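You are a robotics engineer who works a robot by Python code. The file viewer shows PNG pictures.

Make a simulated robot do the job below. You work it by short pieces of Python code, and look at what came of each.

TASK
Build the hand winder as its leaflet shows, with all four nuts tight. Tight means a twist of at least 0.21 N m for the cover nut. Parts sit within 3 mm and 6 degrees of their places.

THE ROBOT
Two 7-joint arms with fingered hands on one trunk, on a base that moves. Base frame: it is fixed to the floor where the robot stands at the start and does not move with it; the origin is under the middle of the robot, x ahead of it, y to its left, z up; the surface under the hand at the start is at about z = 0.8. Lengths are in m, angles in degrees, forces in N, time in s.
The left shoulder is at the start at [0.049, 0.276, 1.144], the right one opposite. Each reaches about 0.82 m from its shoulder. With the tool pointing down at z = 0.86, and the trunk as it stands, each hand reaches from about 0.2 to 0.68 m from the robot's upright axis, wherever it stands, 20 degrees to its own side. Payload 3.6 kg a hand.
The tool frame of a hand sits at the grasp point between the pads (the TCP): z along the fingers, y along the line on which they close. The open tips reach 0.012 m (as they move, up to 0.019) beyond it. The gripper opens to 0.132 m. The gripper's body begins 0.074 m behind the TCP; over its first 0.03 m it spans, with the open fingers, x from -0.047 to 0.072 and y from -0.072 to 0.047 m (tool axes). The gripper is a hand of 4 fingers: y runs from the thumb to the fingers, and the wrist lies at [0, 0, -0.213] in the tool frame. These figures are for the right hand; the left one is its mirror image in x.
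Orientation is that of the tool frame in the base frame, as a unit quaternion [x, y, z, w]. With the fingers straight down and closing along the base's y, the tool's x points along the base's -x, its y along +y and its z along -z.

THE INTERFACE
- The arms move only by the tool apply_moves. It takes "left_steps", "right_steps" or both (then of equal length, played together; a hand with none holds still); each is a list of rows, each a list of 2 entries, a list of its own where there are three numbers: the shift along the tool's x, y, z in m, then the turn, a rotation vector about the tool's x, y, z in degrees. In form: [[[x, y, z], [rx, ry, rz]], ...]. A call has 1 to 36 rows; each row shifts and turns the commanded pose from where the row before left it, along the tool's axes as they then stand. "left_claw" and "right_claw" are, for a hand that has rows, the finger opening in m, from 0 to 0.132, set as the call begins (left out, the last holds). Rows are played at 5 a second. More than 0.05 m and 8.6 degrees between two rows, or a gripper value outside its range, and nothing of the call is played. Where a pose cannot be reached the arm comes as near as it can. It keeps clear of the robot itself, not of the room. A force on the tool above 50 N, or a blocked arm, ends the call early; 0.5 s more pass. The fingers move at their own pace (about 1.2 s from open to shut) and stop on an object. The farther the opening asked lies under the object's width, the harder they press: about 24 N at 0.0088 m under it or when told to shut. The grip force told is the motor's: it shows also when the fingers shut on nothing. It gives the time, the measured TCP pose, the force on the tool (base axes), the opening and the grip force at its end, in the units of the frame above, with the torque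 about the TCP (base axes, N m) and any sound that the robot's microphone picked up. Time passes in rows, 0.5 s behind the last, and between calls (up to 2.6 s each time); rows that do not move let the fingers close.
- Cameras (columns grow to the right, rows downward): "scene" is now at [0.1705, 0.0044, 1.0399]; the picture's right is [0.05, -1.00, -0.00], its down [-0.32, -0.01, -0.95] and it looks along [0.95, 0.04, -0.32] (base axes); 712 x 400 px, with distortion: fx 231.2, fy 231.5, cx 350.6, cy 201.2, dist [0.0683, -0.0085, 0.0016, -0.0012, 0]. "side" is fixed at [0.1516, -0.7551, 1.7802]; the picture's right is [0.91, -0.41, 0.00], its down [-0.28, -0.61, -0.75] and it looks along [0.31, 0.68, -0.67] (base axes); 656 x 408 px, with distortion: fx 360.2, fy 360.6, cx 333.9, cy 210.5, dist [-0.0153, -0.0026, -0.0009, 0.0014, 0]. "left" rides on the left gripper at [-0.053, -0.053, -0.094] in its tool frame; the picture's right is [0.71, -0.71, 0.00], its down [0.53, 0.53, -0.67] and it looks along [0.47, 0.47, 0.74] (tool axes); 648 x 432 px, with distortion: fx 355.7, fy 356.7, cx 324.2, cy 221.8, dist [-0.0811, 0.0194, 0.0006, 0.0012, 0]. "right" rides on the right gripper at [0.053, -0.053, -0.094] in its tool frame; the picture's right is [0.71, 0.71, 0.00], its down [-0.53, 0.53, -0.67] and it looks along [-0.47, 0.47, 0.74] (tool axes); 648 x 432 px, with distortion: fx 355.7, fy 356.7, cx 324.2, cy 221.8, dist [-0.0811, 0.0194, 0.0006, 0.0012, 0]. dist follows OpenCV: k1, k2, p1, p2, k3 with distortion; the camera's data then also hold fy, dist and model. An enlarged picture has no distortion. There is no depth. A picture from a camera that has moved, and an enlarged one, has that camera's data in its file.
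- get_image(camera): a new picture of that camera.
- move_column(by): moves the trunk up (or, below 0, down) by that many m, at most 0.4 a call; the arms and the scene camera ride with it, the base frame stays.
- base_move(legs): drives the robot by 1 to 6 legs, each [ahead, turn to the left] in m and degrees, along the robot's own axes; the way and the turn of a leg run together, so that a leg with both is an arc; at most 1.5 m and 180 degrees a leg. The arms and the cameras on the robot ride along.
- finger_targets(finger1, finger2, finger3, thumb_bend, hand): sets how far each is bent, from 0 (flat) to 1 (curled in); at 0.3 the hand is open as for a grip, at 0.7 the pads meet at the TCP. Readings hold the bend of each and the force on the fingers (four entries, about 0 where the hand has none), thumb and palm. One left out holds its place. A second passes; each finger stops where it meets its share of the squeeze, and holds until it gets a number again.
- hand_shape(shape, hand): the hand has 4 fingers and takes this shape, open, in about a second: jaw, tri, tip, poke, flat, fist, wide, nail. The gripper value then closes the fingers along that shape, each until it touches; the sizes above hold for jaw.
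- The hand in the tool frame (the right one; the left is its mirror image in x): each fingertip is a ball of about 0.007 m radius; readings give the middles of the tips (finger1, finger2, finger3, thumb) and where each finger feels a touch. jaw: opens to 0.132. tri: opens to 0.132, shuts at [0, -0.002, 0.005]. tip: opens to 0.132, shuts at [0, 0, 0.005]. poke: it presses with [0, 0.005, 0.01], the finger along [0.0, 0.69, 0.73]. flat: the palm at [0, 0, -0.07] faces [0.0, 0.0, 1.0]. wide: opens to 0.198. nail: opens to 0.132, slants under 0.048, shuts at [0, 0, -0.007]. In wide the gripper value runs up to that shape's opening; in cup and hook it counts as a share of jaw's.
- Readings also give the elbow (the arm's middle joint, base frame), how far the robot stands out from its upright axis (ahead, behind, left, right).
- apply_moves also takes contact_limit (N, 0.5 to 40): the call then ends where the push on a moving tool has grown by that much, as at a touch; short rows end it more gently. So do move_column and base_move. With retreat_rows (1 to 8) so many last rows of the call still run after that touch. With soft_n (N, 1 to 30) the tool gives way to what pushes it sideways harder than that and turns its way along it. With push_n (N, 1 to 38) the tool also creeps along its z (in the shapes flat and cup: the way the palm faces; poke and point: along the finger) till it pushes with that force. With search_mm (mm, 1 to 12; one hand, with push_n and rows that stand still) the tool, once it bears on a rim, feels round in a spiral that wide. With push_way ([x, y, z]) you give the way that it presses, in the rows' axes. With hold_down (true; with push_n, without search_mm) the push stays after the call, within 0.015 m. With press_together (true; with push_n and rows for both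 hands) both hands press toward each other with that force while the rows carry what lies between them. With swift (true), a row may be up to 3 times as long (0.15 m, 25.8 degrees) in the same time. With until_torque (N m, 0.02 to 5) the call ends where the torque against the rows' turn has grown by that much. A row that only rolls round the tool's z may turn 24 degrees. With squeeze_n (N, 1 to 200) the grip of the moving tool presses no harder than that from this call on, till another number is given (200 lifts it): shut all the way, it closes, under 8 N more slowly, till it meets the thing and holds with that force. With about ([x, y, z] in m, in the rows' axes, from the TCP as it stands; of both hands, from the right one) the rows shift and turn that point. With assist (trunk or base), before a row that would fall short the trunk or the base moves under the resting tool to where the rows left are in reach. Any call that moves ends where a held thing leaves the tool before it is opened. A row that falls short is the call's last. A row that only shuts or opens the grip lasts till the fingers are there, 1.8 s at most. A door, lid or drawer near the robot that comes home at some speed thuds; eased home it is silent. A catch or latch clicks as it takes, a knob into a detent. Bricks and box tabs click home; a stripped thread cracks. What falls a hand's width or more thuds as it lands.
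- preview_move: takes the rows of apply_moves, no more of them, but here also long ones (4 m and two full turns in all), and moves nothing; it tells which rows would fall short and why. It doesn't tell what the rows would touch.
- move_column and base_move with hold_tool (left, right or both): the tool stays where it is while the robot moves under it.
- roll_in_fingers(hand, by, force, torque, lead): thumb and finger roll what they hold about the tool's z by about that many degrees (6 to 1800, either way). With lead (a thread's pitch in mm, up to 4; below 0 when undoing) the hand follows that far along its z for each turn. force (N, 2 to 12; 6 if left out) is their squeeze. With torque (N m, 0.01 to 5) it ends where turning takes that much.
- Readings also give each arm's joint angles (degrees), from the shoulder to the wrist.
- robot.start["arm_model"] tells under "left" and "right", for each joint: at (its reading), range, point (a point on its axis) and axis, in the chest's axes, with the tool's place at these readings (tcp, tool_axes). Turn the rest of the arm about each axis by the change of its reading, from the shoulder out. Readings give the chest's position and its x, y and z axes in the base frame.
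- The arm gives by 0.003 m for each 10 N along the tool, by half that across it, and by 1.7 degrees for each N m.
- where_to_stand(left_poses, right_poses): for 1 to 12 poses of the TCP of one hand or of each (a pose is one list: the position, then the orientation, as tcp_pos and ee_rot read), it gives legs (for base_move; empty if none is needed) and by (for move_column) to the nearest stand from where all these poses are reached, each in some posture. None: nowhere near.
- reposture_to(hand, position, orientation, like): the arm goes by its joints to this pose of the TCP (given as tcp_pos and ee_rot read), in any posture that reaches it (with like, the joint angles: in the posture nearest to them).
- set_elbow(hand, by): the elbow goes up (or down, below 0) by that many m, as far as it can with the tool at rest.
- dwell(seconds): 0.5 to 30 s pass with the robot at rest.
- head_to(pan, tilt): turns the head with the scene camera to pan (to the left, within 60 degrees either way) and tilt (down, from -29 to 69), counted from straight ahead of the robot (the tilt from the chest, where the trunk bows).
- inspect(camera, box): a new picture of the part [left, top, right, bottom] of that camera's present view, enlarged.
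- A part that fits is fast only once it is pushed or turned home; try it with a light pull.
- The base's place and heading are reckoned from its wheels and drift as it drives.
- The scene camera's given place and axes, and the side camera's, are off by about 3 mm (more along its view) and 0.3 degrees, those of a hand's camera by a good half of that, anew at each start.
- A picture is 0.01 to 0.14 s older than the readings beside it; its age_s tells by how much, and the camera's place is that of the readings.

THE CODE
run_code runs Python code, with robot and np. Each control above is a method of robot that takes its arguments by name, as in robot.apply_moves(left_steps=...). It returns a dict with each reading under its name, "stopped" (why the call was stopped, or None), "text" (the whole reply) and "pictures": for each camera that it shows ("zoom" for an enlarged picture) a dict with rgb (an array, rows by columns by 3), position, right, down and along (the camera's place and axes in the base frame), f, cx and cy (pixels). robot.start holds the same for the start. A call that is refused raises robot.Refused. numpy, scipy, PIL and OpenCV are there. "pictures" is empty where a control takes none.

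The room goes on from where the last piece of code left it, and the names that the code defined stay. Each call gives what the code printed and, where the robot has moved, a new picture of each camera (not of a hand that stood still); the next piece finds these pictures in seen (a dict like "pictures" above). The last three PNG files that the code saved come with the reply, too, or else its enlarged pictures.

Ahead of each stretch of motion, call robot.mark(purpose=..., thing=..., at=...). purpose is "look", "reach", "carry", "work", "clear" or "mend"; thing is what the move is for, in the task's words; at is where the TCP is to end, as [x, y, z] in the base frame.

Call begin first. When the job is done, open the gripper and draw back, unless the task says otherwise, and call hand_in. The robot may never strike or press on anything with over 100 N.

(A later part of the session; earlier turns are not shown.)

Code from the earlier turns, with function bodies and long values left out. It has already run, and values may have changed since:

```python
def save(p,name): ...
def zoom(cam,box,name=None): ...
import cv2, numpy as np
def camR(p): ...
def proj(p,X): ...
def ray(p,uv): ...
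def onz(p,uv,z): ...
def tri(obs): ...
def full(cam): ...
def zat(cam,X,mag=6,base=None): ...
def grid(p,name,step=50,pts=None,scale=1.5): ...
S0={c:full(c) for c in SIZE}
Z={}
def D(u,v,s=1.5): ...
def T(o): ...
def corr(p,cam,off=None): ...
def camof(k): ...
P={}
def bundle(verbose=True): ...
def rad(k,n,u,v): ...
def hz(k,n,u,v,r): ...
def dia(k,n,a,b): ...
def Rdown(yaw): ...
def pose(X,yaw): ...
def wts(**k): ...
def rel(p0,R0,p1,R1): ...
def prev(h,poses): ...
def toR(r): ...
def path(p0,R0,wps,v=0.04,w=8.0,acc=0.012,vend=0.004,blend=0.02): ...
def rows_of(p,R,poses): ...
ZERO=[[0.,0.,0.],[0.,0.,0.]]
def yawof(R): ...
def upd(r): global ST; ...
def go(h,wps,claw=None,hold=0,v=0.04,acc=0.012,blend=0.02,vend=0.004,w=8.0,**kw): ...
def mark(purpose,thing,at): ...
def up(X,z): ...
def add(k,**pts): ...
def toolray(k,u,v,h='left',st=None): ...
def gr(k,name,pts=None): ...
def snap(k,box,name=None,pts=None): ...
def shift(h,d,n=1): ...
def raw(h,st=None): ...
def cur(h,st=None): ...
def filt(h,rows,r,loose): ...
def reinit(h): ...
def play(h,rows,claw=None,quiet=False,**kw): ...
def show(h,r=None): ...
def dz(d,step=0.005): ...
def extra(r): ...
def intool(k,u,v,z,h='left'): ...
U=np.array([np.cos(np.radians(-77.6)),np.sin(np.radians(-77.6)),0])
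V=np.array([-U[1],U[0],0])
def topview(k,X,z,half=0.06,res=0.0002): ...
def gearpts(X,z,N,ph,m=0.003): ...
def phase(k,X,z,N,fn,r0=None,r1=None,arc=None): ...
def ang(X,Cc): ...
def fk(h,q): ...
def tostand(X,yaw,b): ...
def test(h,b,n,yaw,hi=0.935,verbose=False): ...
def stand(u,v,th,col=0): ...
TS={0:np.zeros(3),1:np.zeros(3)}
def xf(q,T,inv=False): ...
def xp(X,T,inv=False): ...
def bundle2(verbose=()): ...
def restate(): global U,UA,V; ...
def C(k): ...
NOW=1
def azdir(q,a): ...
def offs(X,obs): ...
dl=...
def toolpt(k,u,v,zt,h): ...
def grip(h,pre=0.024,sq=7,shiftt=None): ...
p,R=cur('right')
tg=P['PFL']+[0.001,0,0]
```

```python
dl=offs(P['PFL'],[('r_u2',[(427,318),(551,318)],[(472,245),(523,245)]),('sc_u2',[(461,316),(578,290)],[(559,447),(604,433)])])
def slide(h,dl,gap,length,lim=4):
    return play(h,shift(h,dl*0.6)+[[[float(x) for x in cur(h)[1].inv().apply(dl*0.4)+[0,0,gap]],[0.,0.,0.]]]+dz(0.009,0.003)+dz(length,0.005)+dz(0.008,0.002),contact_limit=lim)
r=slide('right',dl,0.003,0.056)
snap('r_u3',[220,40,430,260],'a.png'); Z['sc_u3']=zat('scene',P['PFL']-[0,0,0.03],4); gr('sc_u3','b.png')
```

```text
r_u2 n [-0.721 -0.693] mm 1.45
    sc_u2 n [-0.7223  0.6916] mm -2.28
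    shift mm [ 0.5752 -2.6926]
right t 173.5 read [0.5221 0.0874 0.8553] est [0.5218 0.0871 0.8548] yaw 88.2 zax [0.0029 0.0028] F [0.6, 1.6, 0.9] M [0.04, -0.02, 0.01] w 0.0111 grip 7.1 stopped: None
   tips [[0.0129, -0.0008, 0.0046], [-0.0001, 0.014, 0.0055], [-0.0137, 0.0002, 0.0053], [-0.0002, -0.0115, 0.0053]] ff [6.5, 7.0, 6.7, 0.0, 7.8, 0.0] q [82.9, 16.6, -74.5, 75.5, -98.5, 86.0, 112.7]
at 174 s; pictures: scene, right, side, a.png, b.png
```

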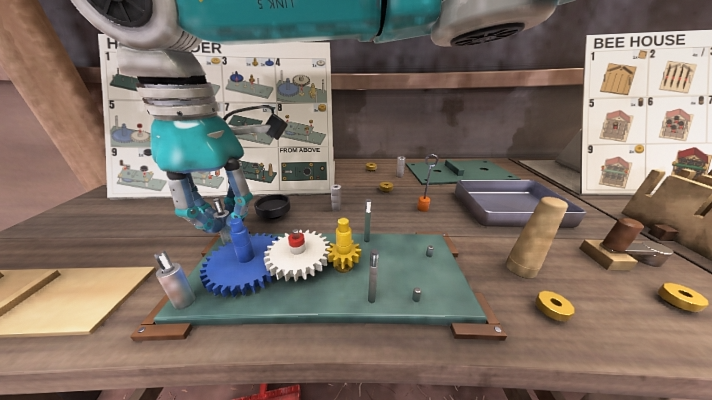

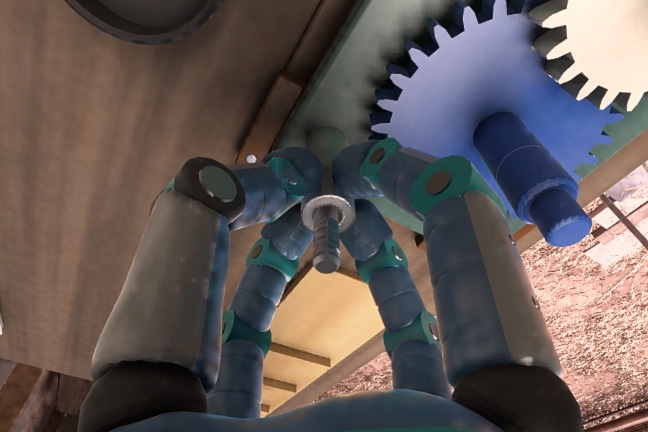

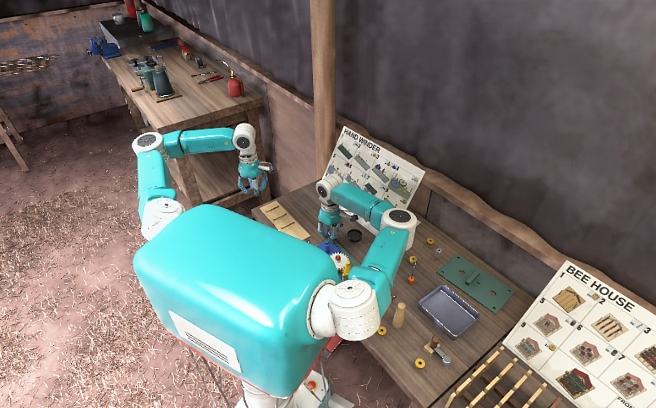

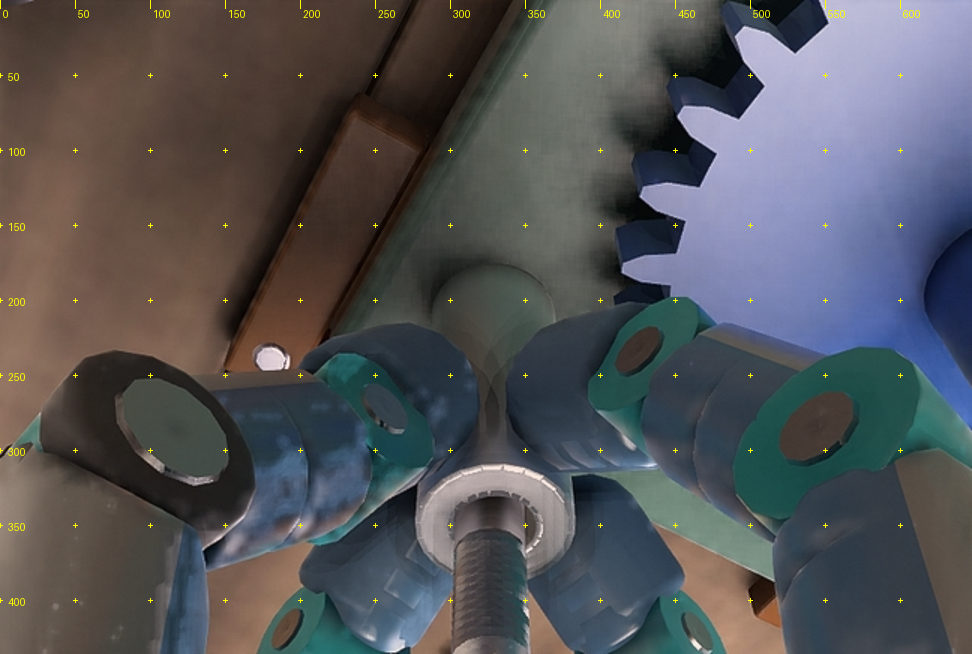

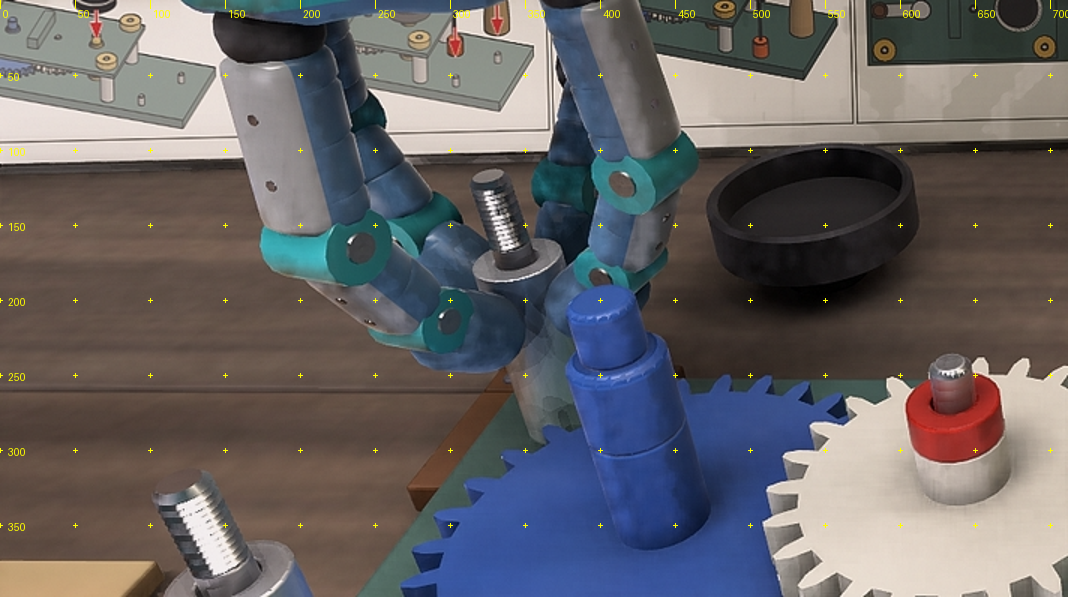

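```python
p,R=cur('right')
mark('clear','spacer',up(p,0.91))
r=play('right',[ZERO]*2,claw=0.033,quiet=True)
mark('reach','spacer',up(P['S2'],0.843))
tg=P['S2']+[0.0007,-0.0005,0]
r=go('right',[(up(p,0.915),R),(up(tg+[-0.005,-0.005,0],0.915),62),(up(tg,0.8435),62)],blend=0.02,v=0.04,acc=0.008,vend=0.003)
snap('r_v1',[220,70,430,280],'a.png',[P['S2']])
```

```text
right t 178.4 read [ 0.6552 -0.0278  0.8436] est [ 0.6558 -0.0282  0.8435] yaw 62.0 zax [ 0.0027 -0.0007] F [-0.3, -0.4, 0.6] M [0.02, -0.02, 0.0] w 0.0339 grip 0.0 stopped: None
   tips [[0.0229, -0.0005, 0.0058], [-0.0001, 0.023, 0.0053], [-0.0237, 0.0003, 0.0049], [-0.0005, -0.0242, 0.006]] ff [0.0, 0.0, 0.0, 0.0, 0.0, 0.0] q [74.0, 40.6, -71.9, 86.8, -98.8, 84.5, 124.8]
at 178 s; pictures: scene, right, side, a.png
```

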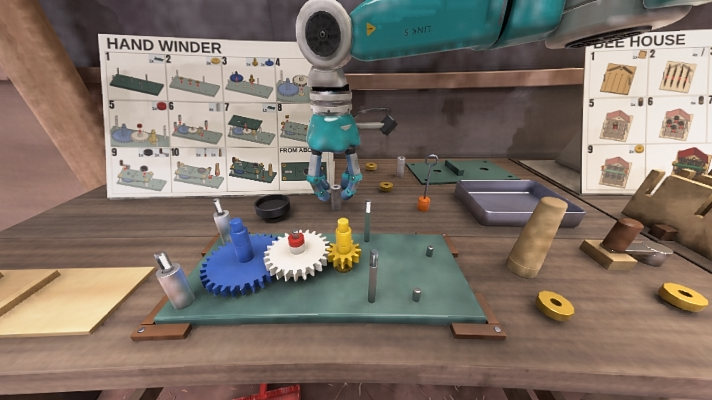

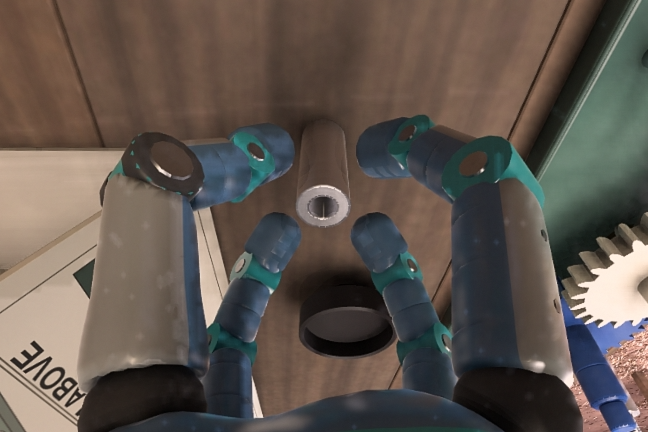

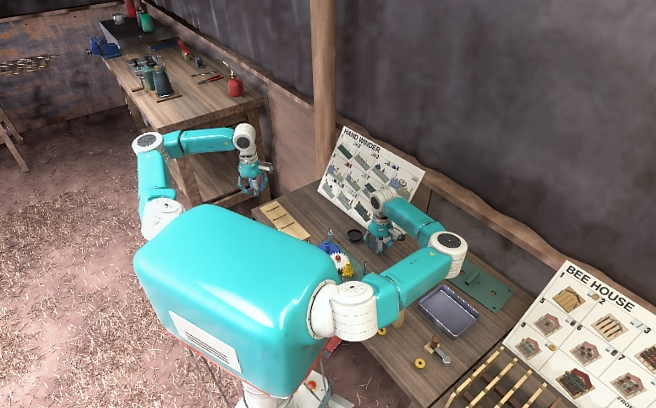

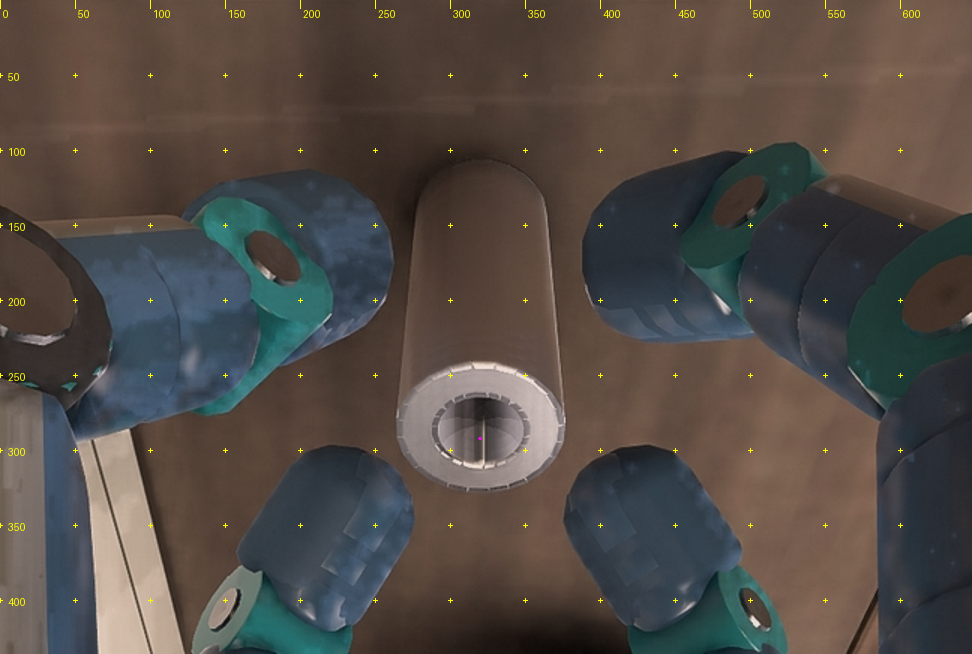

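```python
BIAS={'right':toolpt('r_s2',490,438,-0.003,'right')*[1,1,0]}
def off_t(k,u,v,ztop,h='right'): return toolpt(k,u,v,cur(h)[0][2]-ztop,h)-BIAS[h]
t=off_t('r_v1',481,430,0.8466); print(t)
r=grip('right',shiftt=t)
p,R=cur('right')
mark('carry','spacer',up(P['PNR'],0.858))
tg=P['PNR']+[0.0013,-0.0007,0]
r=go('right',[(up(p+[-0.004,-0.004,0],0.945),R),(up(tg,0.945),78),(up(tg,0.931),78)],blend=0.02,v=0.03,acc=0.006,vend=0.003)
snap('r_v2',[220,40,430,260],'a.png',[P['PNR']]); Z['sc_v2']=zat('scene',P['PNR']+[0,0,0.01],4); gr('sc_v2','b.png',[P['PNR']])
```

```text
[ 0.0001 -0.0015 -0.0031]
right t 181.3 read [ 0.6574 -0.0286  0.8438] est [ 0.6572 -0.0288  0.8437] yaw 62.0 zax [ 0.0027 -0.0007] F [-0.1, 0.9, -0.2] M [0.01, 0.0, -0.03] w 0.0139 grip 6.9 stopped: None
   tips [[0.0125, 0.0, 0.0043], [-0.0001, 0.013, 0.0043], [-0.0126, -0.0003, 0.0047], [-0.0001, -0.0128, 0.0053]] ff [6.4, 6.0, 6.4, 0.0, 5.7, 0.0] q [74.0, 40.7, -71.9, 86.6, -98.8, 84.4, 124.5]
right t 185.1 read [ 0.4692 -0.1206  0.9309] est [ 0.4685 -0.1204  0.9309] yaw 78.0 zax [-0.0019 -0.0041] F [0.7, -1.1, 0.5] M [-0.03, 0.0, 0.01] w 0.0138 grip 7.2 stopped: None
   tips [[0.0125, 0.0, 0.0043], [-0.0001, 0.013, 0.0043], [-0.0126, -0.0003, 0.0047], [-0.0001, -0.0128, 0.0053]] ff [6.1, 6.1, 6.3, 0.0, 5.6, 0.0] q [79.1, 45.4, -66.8, 133.1, -90.6, 93.4, 151.7]
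at 185 s; pictures: scene, right, side, a.png, b.png
```

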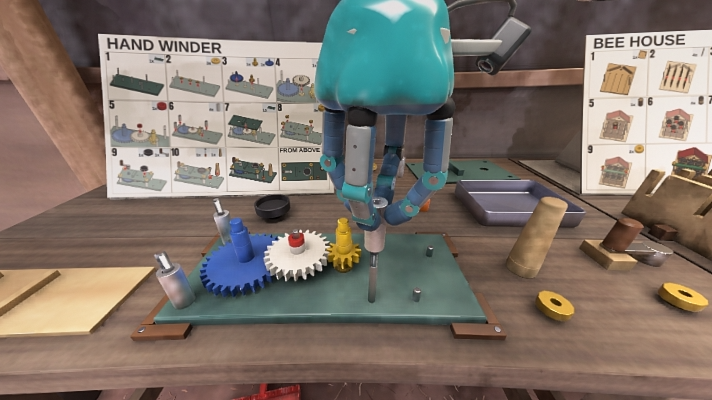

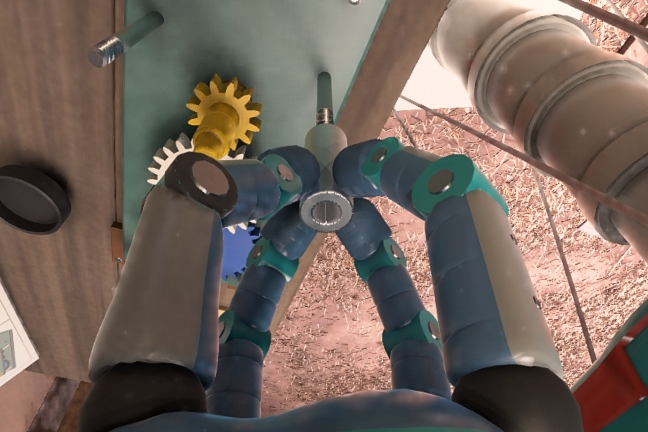

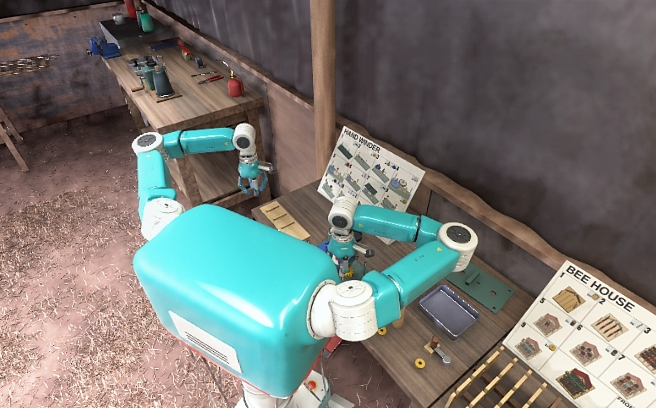

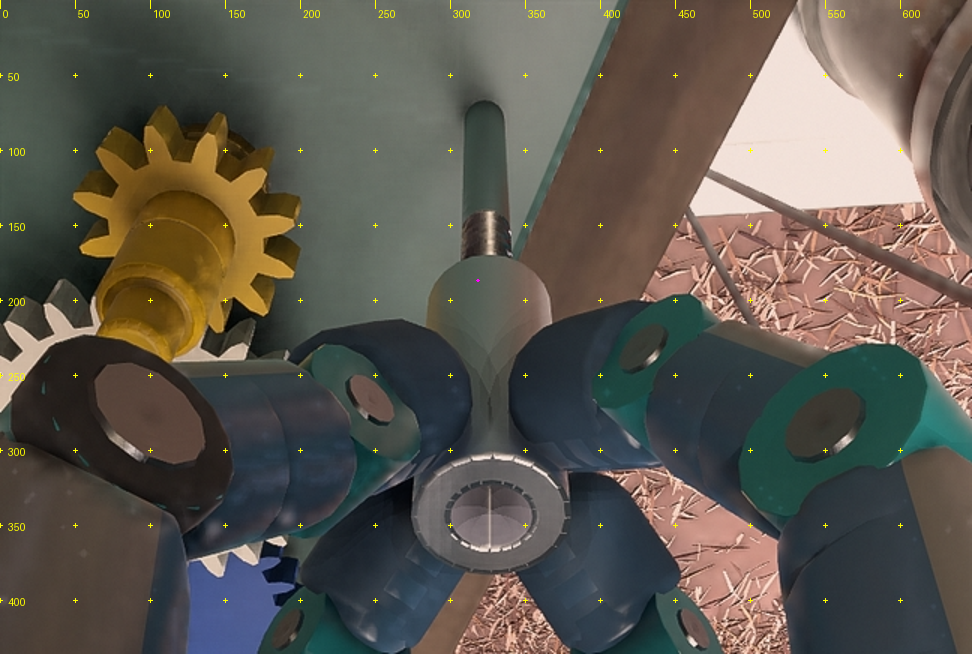

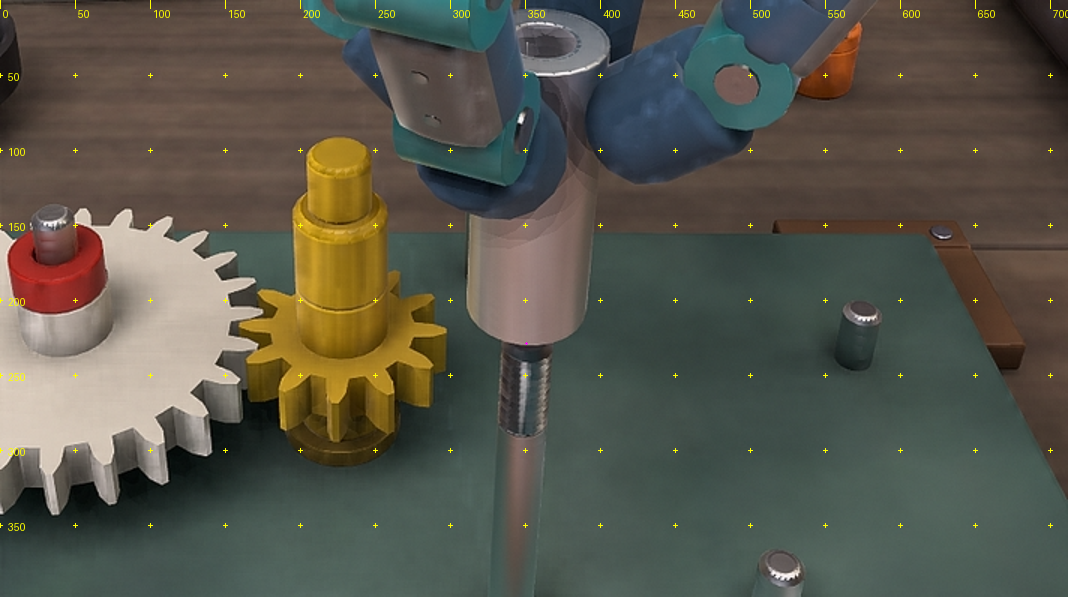

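```python
dl=offs(P['PNR'],[('r_v2',[(427,318),(551,318)],[(461,240),(511,240)]),('sc_v2',[(467,295),(587,301)],[(499,400),(548,403)])])
r=slide('right',dl,0.003,0.056)
Z['sc_v3']=zat('scene',P['PNR']-[0,0,0.03],3.5); gr('sc_v3','b.png')
if cur('right')[0][2]<0.861:
    p,R=cur('right')
    mark('clear','spacer',up(p,0.91))
    r=play('right',[ZERO]*2,claw=0.031,quiet=True)
    mark('reach','spacer',up(P['S4'],0.843))
    tg=P['S4']+[0.0015,-0.0005,0]
    r=go('right',[(up(p,0.93),R),(up([0.69,-0.11],0.93),R),(up(tg,0.915),80),(up(tg,0.8435),80)],blend=0.02,v=0.045,acc=0.008,vend=0.003)
    snap('r_w1',[220,70,430,280],'a.png',[P['S4']])
```

```text
r_v2 n [-0.8315 -0.5555] mm -0.27
    sc_v2 n [-0.0893  0.996 ] mm -0.55
    shift mm [ 0.6538 -0.4902]
   >> stopped in row 21 (right hand): the force on the tool changed by as much as was asked; the commanded pose now lies on the row's line, as far along as the tool got
right t 190.1 read [ 0.4691 -0.1207  0.8564] est [ 0.4691 -0.1208  0.8564] yaw 78.0 zax [ 0.0013 -0.0016] F [0.3, -0.1, 3.0] M [0.0, 0.01, 0.0] w 0.0148 grip 7.2 stopped: stopped in row 21 (right hand): the force on the tool changed by as much as was asked; the commanded pose now lies on the row's line, as far along as the tool got
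   tips [[0.0125, 0.0, 0.0043], [-0.0001, 0.013, 0.0043], [-0.0126, -0.0003, 0.0047], [0.0002, -0.0131, 0.0041]] ff [6.3, 6.4, 5.6, 0.0, 6.4, 0.0] q [71.0, 43.2, -74.7, 131.2, -104.1, 89.7, 149.9]
right t 195.5 read [ 0.8329 -0.1362  0.8412] est [ 0.833  -0.1362  0.8418] yaw 80.2 zax [-0.0015 -0.0013] F [0.2, 0.1, 0.3] M [0.01, 0.0, 0.04] w 0.0317 grip 0.1 stopped: None
   tips [[0.0217, 0.0009, 0.0048], [-0.001, 0.0225, 0.0044], [-0.0219, -0.0004, 0.0057], [-0.0005, -0.0222, 0.0041]] ff [0.1, 0.0, 0.0, 0.1, 0.0, 0.0] q [69.8, 50.4, -66.8, 62.1, -95.6, 83.1, 71.1]
at 195 s; pictures: scene, right, side, b.png, a.png
```

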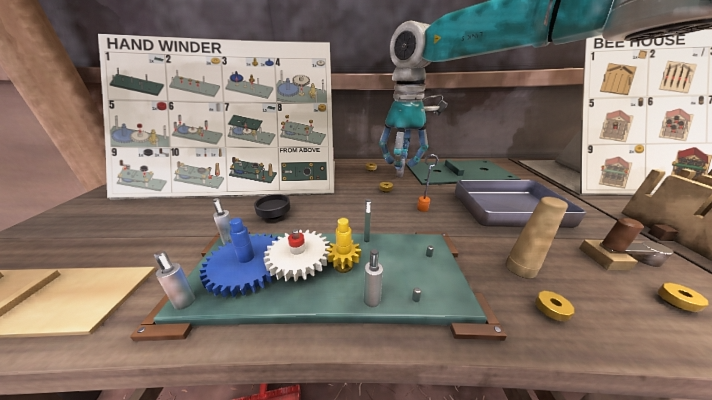

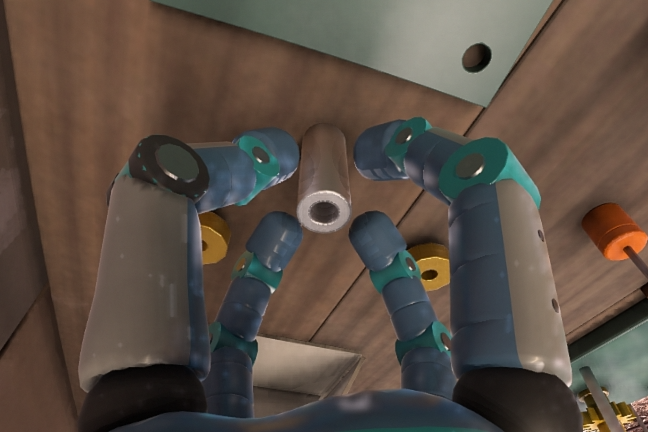

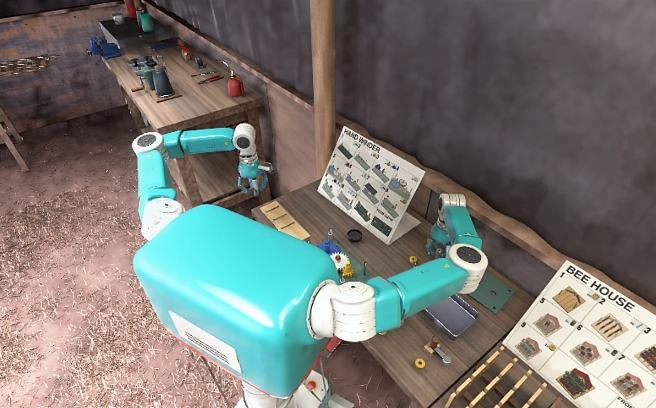

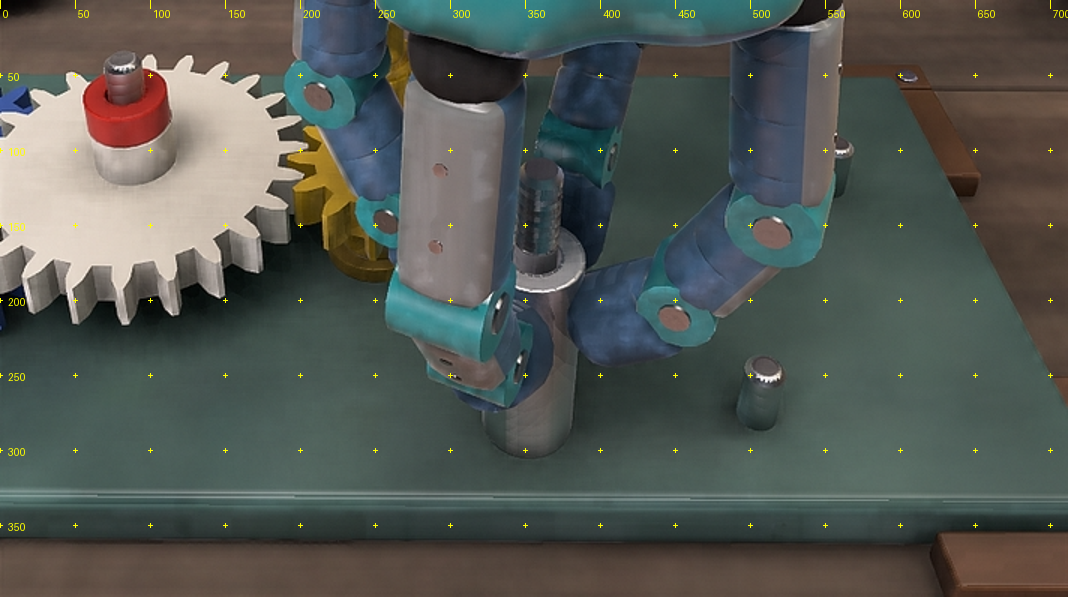

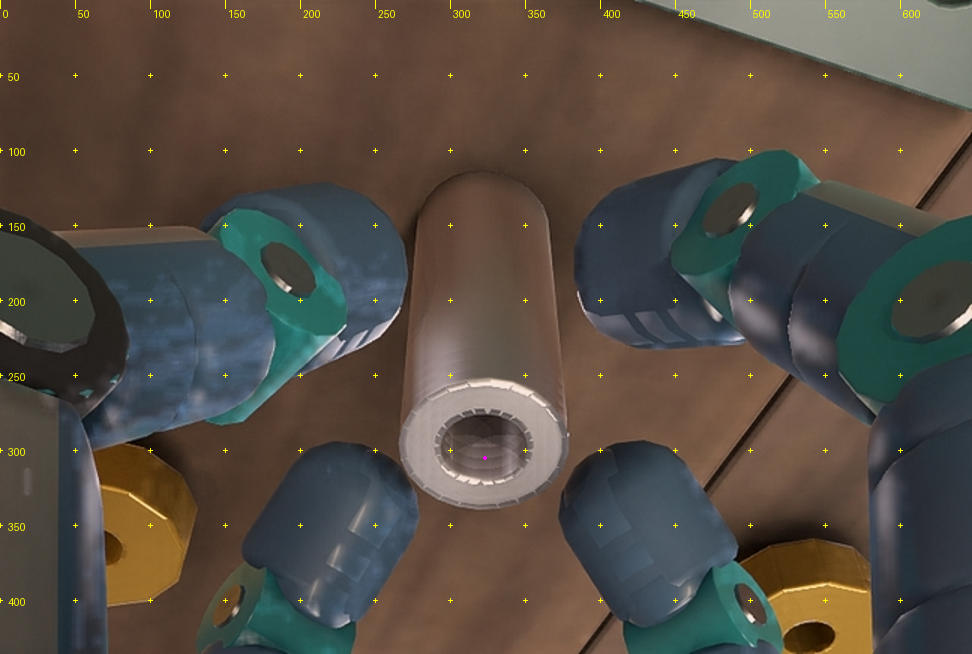

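```python
snap('r_w2',[400,10,560,130],'c.png',[P['HNL']])
t=off_t('r_w1',484,447,0.8466); print(t)
r=grip('right',shiftt=t)
p,R=cur('right')
mark('carry','spacer',up(P['PFR'],0.857))
tg=P['PFR']+[0.0015,-0.0008,0]
r=go('right',[(up(p,0.945),R),(up([0.69,-0.105],0.945),92),(up(tg,0.945),105),(up(tg,0.930),105)],blend=0.02,v=0.035,acc=0.006,vend=0.003)
snap('r_w3',[220,40,430,260],'a.png',[P['PFR']]); Z['sc_w3']=zat('scene',P['PFR']+[0,0,0.01],5); gr('sc_w3','b.png',[P['PFR']])
```

```text
[-0.0003 -0.0006 -0.0048]
right t 198.5 read [ 0.8327 -0.1363  0.8413] est [ 0.8331 -0.1361  0.8416] yaw 80.2 zax [-0.0015 -0.0013] F [0.7, 0.1, -0.2] M [0.02, 0.0, 0.02] w 0.0143 grip 7.0 stopped: None
   tips [[0.0124, 0.0005, 0.0051], [0.0, 0.0118, 0.0052], [-0.0125, -0.0006, 0.0055], [0.0003, -0.013, 0.006]] ff [6.6, 6.2, 6.4, 0.0, 6.2, 0.0] q [69.8, 50.5, -66.8, 62.1, -95.6, 83.1, 71.1]
right t 202.6 read [ 0.5619 -0.1001  0.9307] est [ 0.5619 -0.1     0.9304] yaw 104.6 zax [-0.0004  0.0028] F [-0.5, 0.2, 0.6] M [0.01, 0.02, -0.03] w 0.0143 grip 6.7 stopped: None
   tips [[0.0124, 0.0005, 0.0051], [0.0, 0.0118, 0.0052], [-0.0125, -0.0006, 0.0055], [0.0003, -0.013, 0.006]] ff [6.3, 6.0, 6.5, 0.0, 6.4, 0.0] q [78.3, 52.9, -65.8, 119.5, -89.7, 92.2, 103.9]
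at 203 s; pictures: scene, right, side, c.png, a.png, b.png
```

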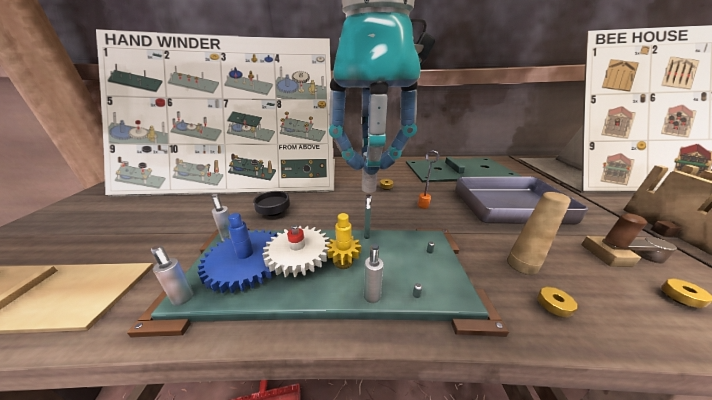

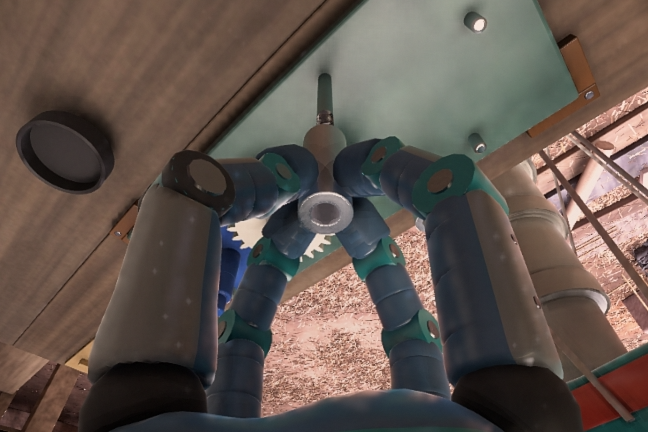

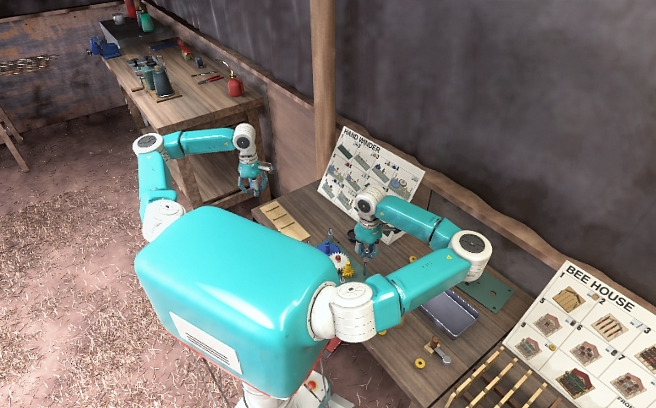

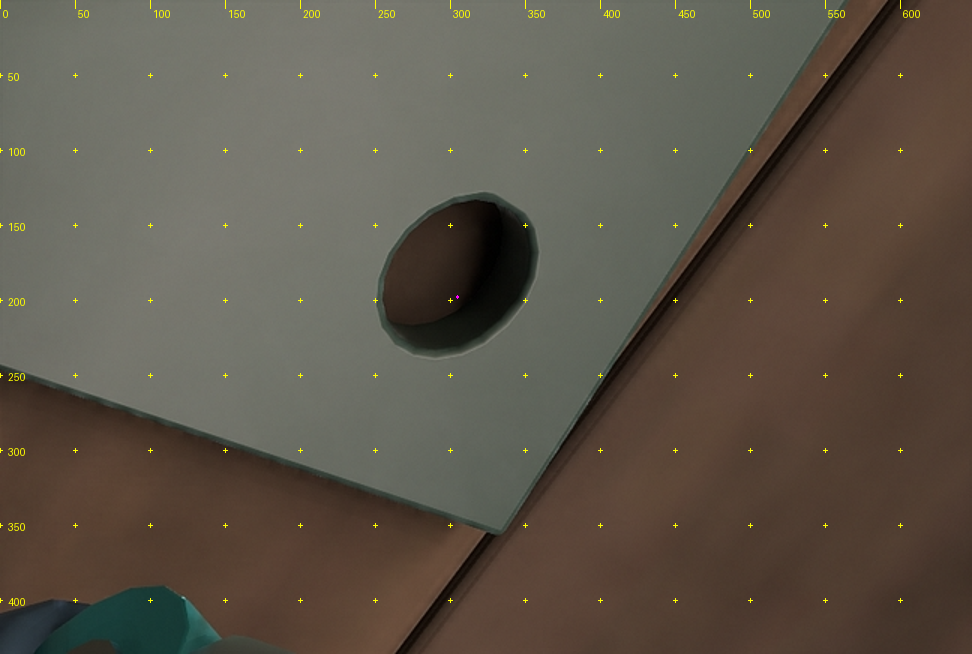

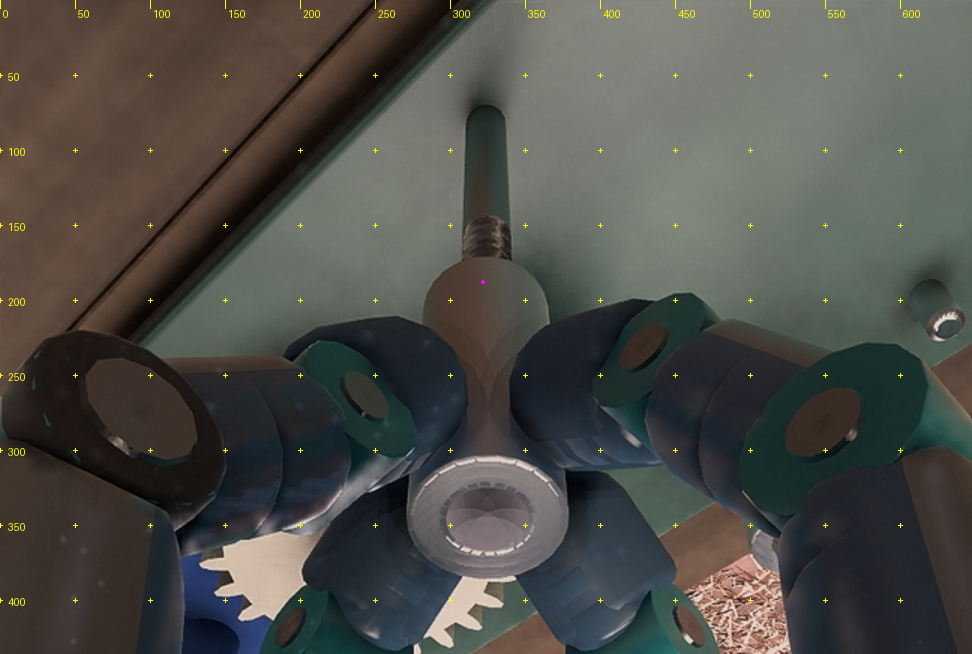

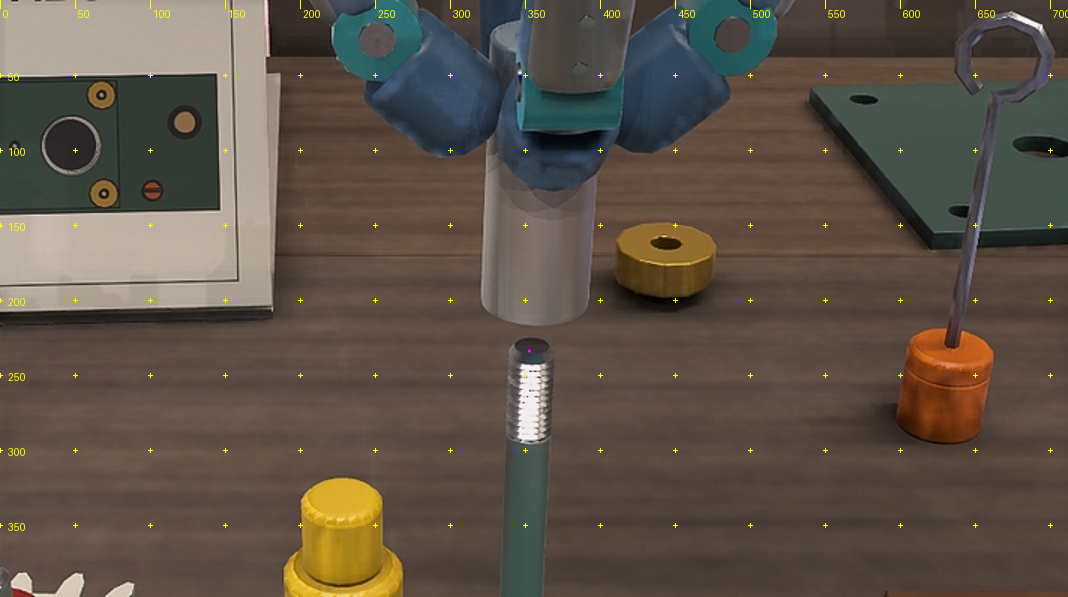

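```python
dl=offs(P['PFR'],[('r_w3',[(423,318),(549,318)],[(462,240),(511,240)]),('sc_w3',[(482,295),(589,297)],[(505,450),(549,450)])])
r=slide('right',dl,0.004,0.055)
Z['sc_w4']=zat('scene',P['PFR']-[0,0,0.03],3.5); gr('sc_w4','c.png')
cov=np.mean([P[n] for n in ['HNL','HFL','HNR','HFR']],0)
Z['sc_cv']=zat('scene',cov,5.5); gr('sc_cv','a.png',[P[n] for n in ['HNL','HFL','HNR','HFR','H1','H3']])
save(topview('sd_b',cov,0.807,0.13,0.0003),'b.png')
```

```text
r_w3 n [-0.5018 -0.865 ] mm 0.16
    sc_w3 n [-0.1315  0.9913] mm 0.30
    shift mm [-0.683   0.2138]
right t 207.1 read [ 0.5608 -0.1     0.8548] est [ 0.561  -0.0998  0.8546] yaw 104.6 zax [-0.0004  0.0028] F [0.3, -1.0, 0.9] M [-0.04, 0.03, -0.01] w 0.0144 grip 6.3 stopped: None
   tips [[0.0124, 0.0005, 0.0051], [0.0, 0.0118, 0.0052], [-0.0125, -0.0006, 0.0055], [0.0003, -0.013, 0.006]] ff [6.8, 5.5, 6.5, 0.0, 6.4, 0.0] q [71.1, 49.9, -71.4, 117.7, -100.2, 86.9, 103.3]
at 207 s; pictures: scene, right, side, c.png, a.png, b.png
```

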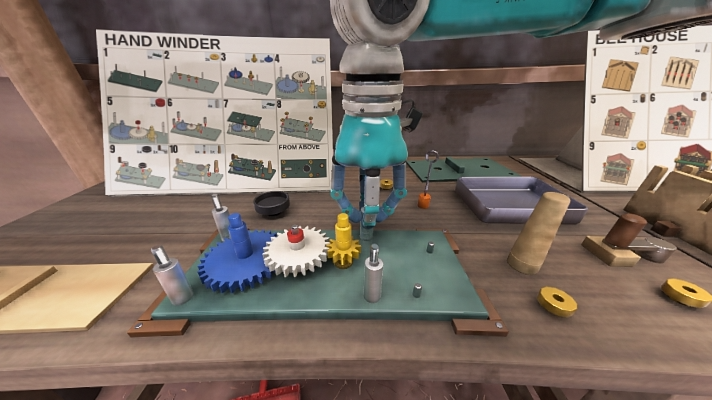

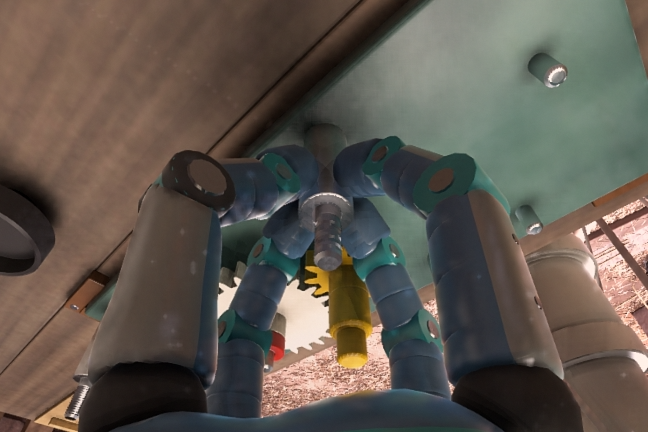

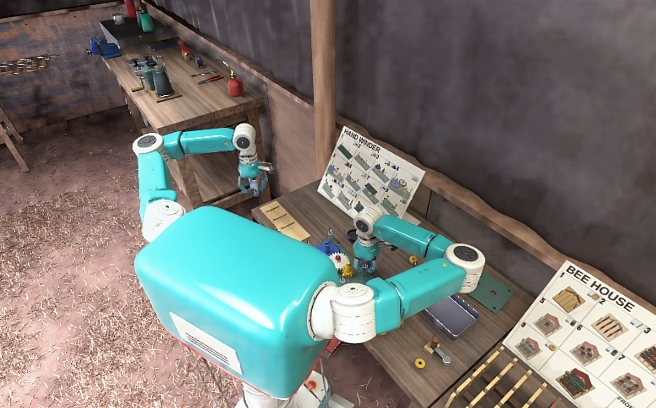

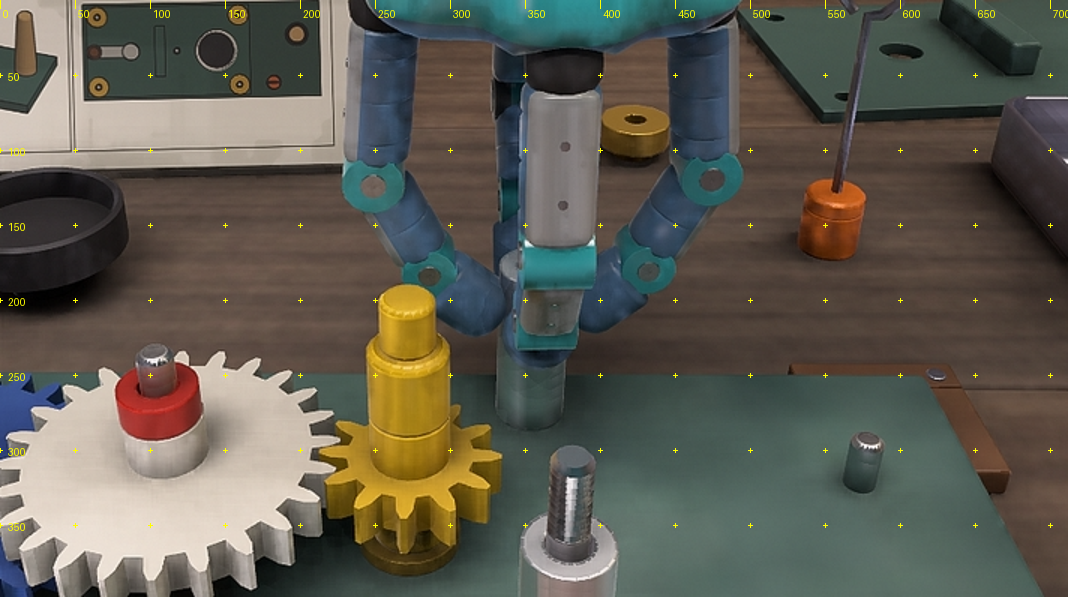

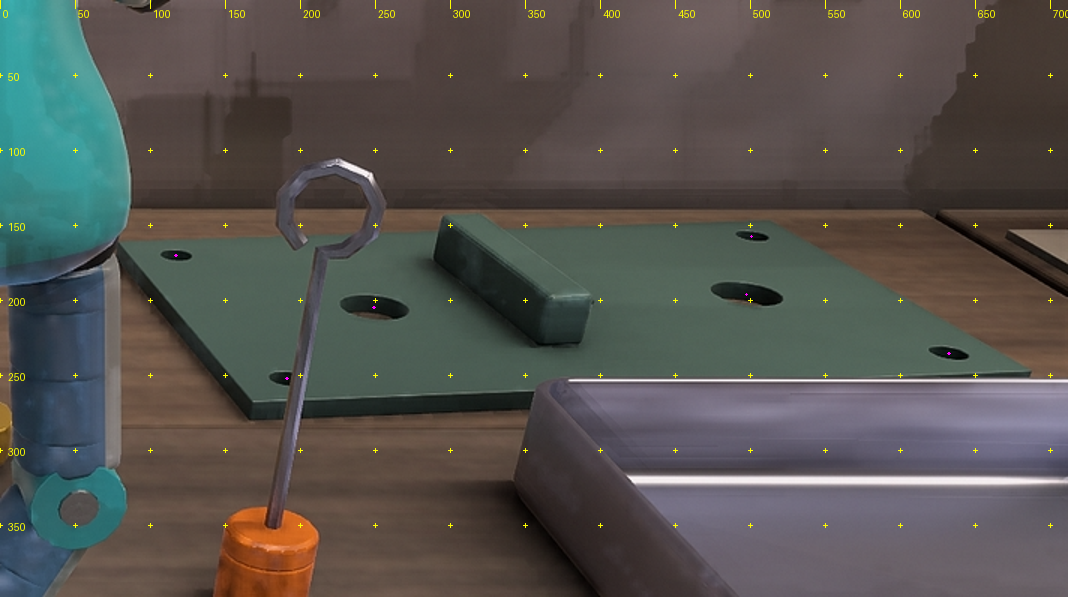

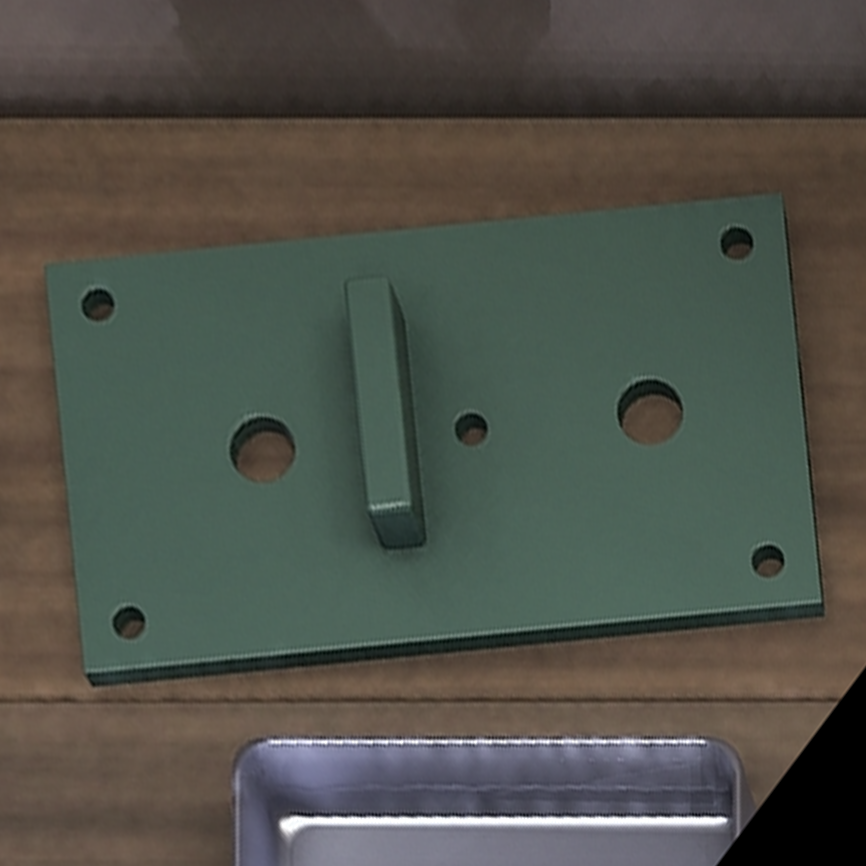

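```python
add('r_w2',HNL=(458,275)); add('sc_cv',HFL=(176,255),HFR=(752,236),HNR=(948,353),H1=(374,307),H3=(746,294))
rib1=tri([(C('sc_cv'),D(568,294)),(C('sd_b'),D(551,369))]); rib2=tri([(C('sc_cv'),D(462,215)),(C('sd_b'),D(626,297))]); print(rib1,rib2)
d=(P['HNR']-P['HNL'])+(P['HFR']-P['HFL']); CA=np.degrees(np.arctan2(d[1],d[0])); Uc=np.array([np.cos(np.radians(CA)),np.sin(np.radians(CA)),0]); Vc=np.array([-Uc[1],Uc[0],0])
cov=np.mean([P[n] for n in ['HNL','HFL','HNR','HFR']],0); print(CA,UA,cov)
for X in [rib1[0],rib2[0]]+[P[n] for n in ['HNL','HFL','HNR','HFR','H1','H3']]: print(((X-cov)@Uc*1000).round(1),((X-cov)@Vc*1000).round(1),X[2].round(4))
mid=np.mean([P[n] for n in ['PNL','PFL','PNR','PFR']],0)
for n in ['PNL','PFL','PNR','PFR','A1','A2','A3']: print(n,((P[n]-mid)@U*1000).round(1),((P[n]-mid)@V*1000).round(1))
def lineU(obs):
    A=[];b=[]
    for q,uv in obs:
        o,d=ray(q,uv); n=np.cross(d,U); n/=np.linalg.norm(n); A.append([n@V,n[2]]); b.append(n@o)
    return np.linalg.solve(A,b)
sc0=xf(corr(S0['scene'],'scene'),TS[NOW],True); sd0=xf(corr(S0['side'],'side'),TS[NOW],True)
print('ledge top front',lineU([(sc0,(450,133)),(sd0,(500,229))]),'ledge bottom',lineU([(sc0,(450,143)),(sd0,(500,238))]),'cover v',cov@V)
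snap('sd_led',[430,170,600,300],'a.png'); snap('sc_led',[400,50,600,190],'b.png')
```

```text
(array([ 0.8459, -0.2717,  0.8234]), [np.float64(0.6), np.float64(0.6)]) (array([ 0.9118, -0.2518,  0.8228]), [np.float64(0.0), np.float64(0.0)])
-72.4274265356288 -77.89736051030029 [ 0.8838 -0.2732  0.807 ]
-12.9 -35.7 0.8234
-11.9 33.1 0.8228
-96.1 -47.8 0.807
-96.3 47.8 0.807
96.4 -47.8 0.807
96.0 47.8 0.807
-51.2 0.0 0.807
65.2 -0.2 0.807
PNL -96.2 -48.0
PFL -96.5 48.0
PNR 96.5 -48.0
PFR 96.2 48.0
A1 -51.2 -0.0
A2 11.5 -0.1
A3 65.4 0.1
ledge top front [0.862  1.0085] ledge bottom [0.8612 0.9786] cover v 0.8069018583245054
at 207 s; pictures: a.png, b.png
```

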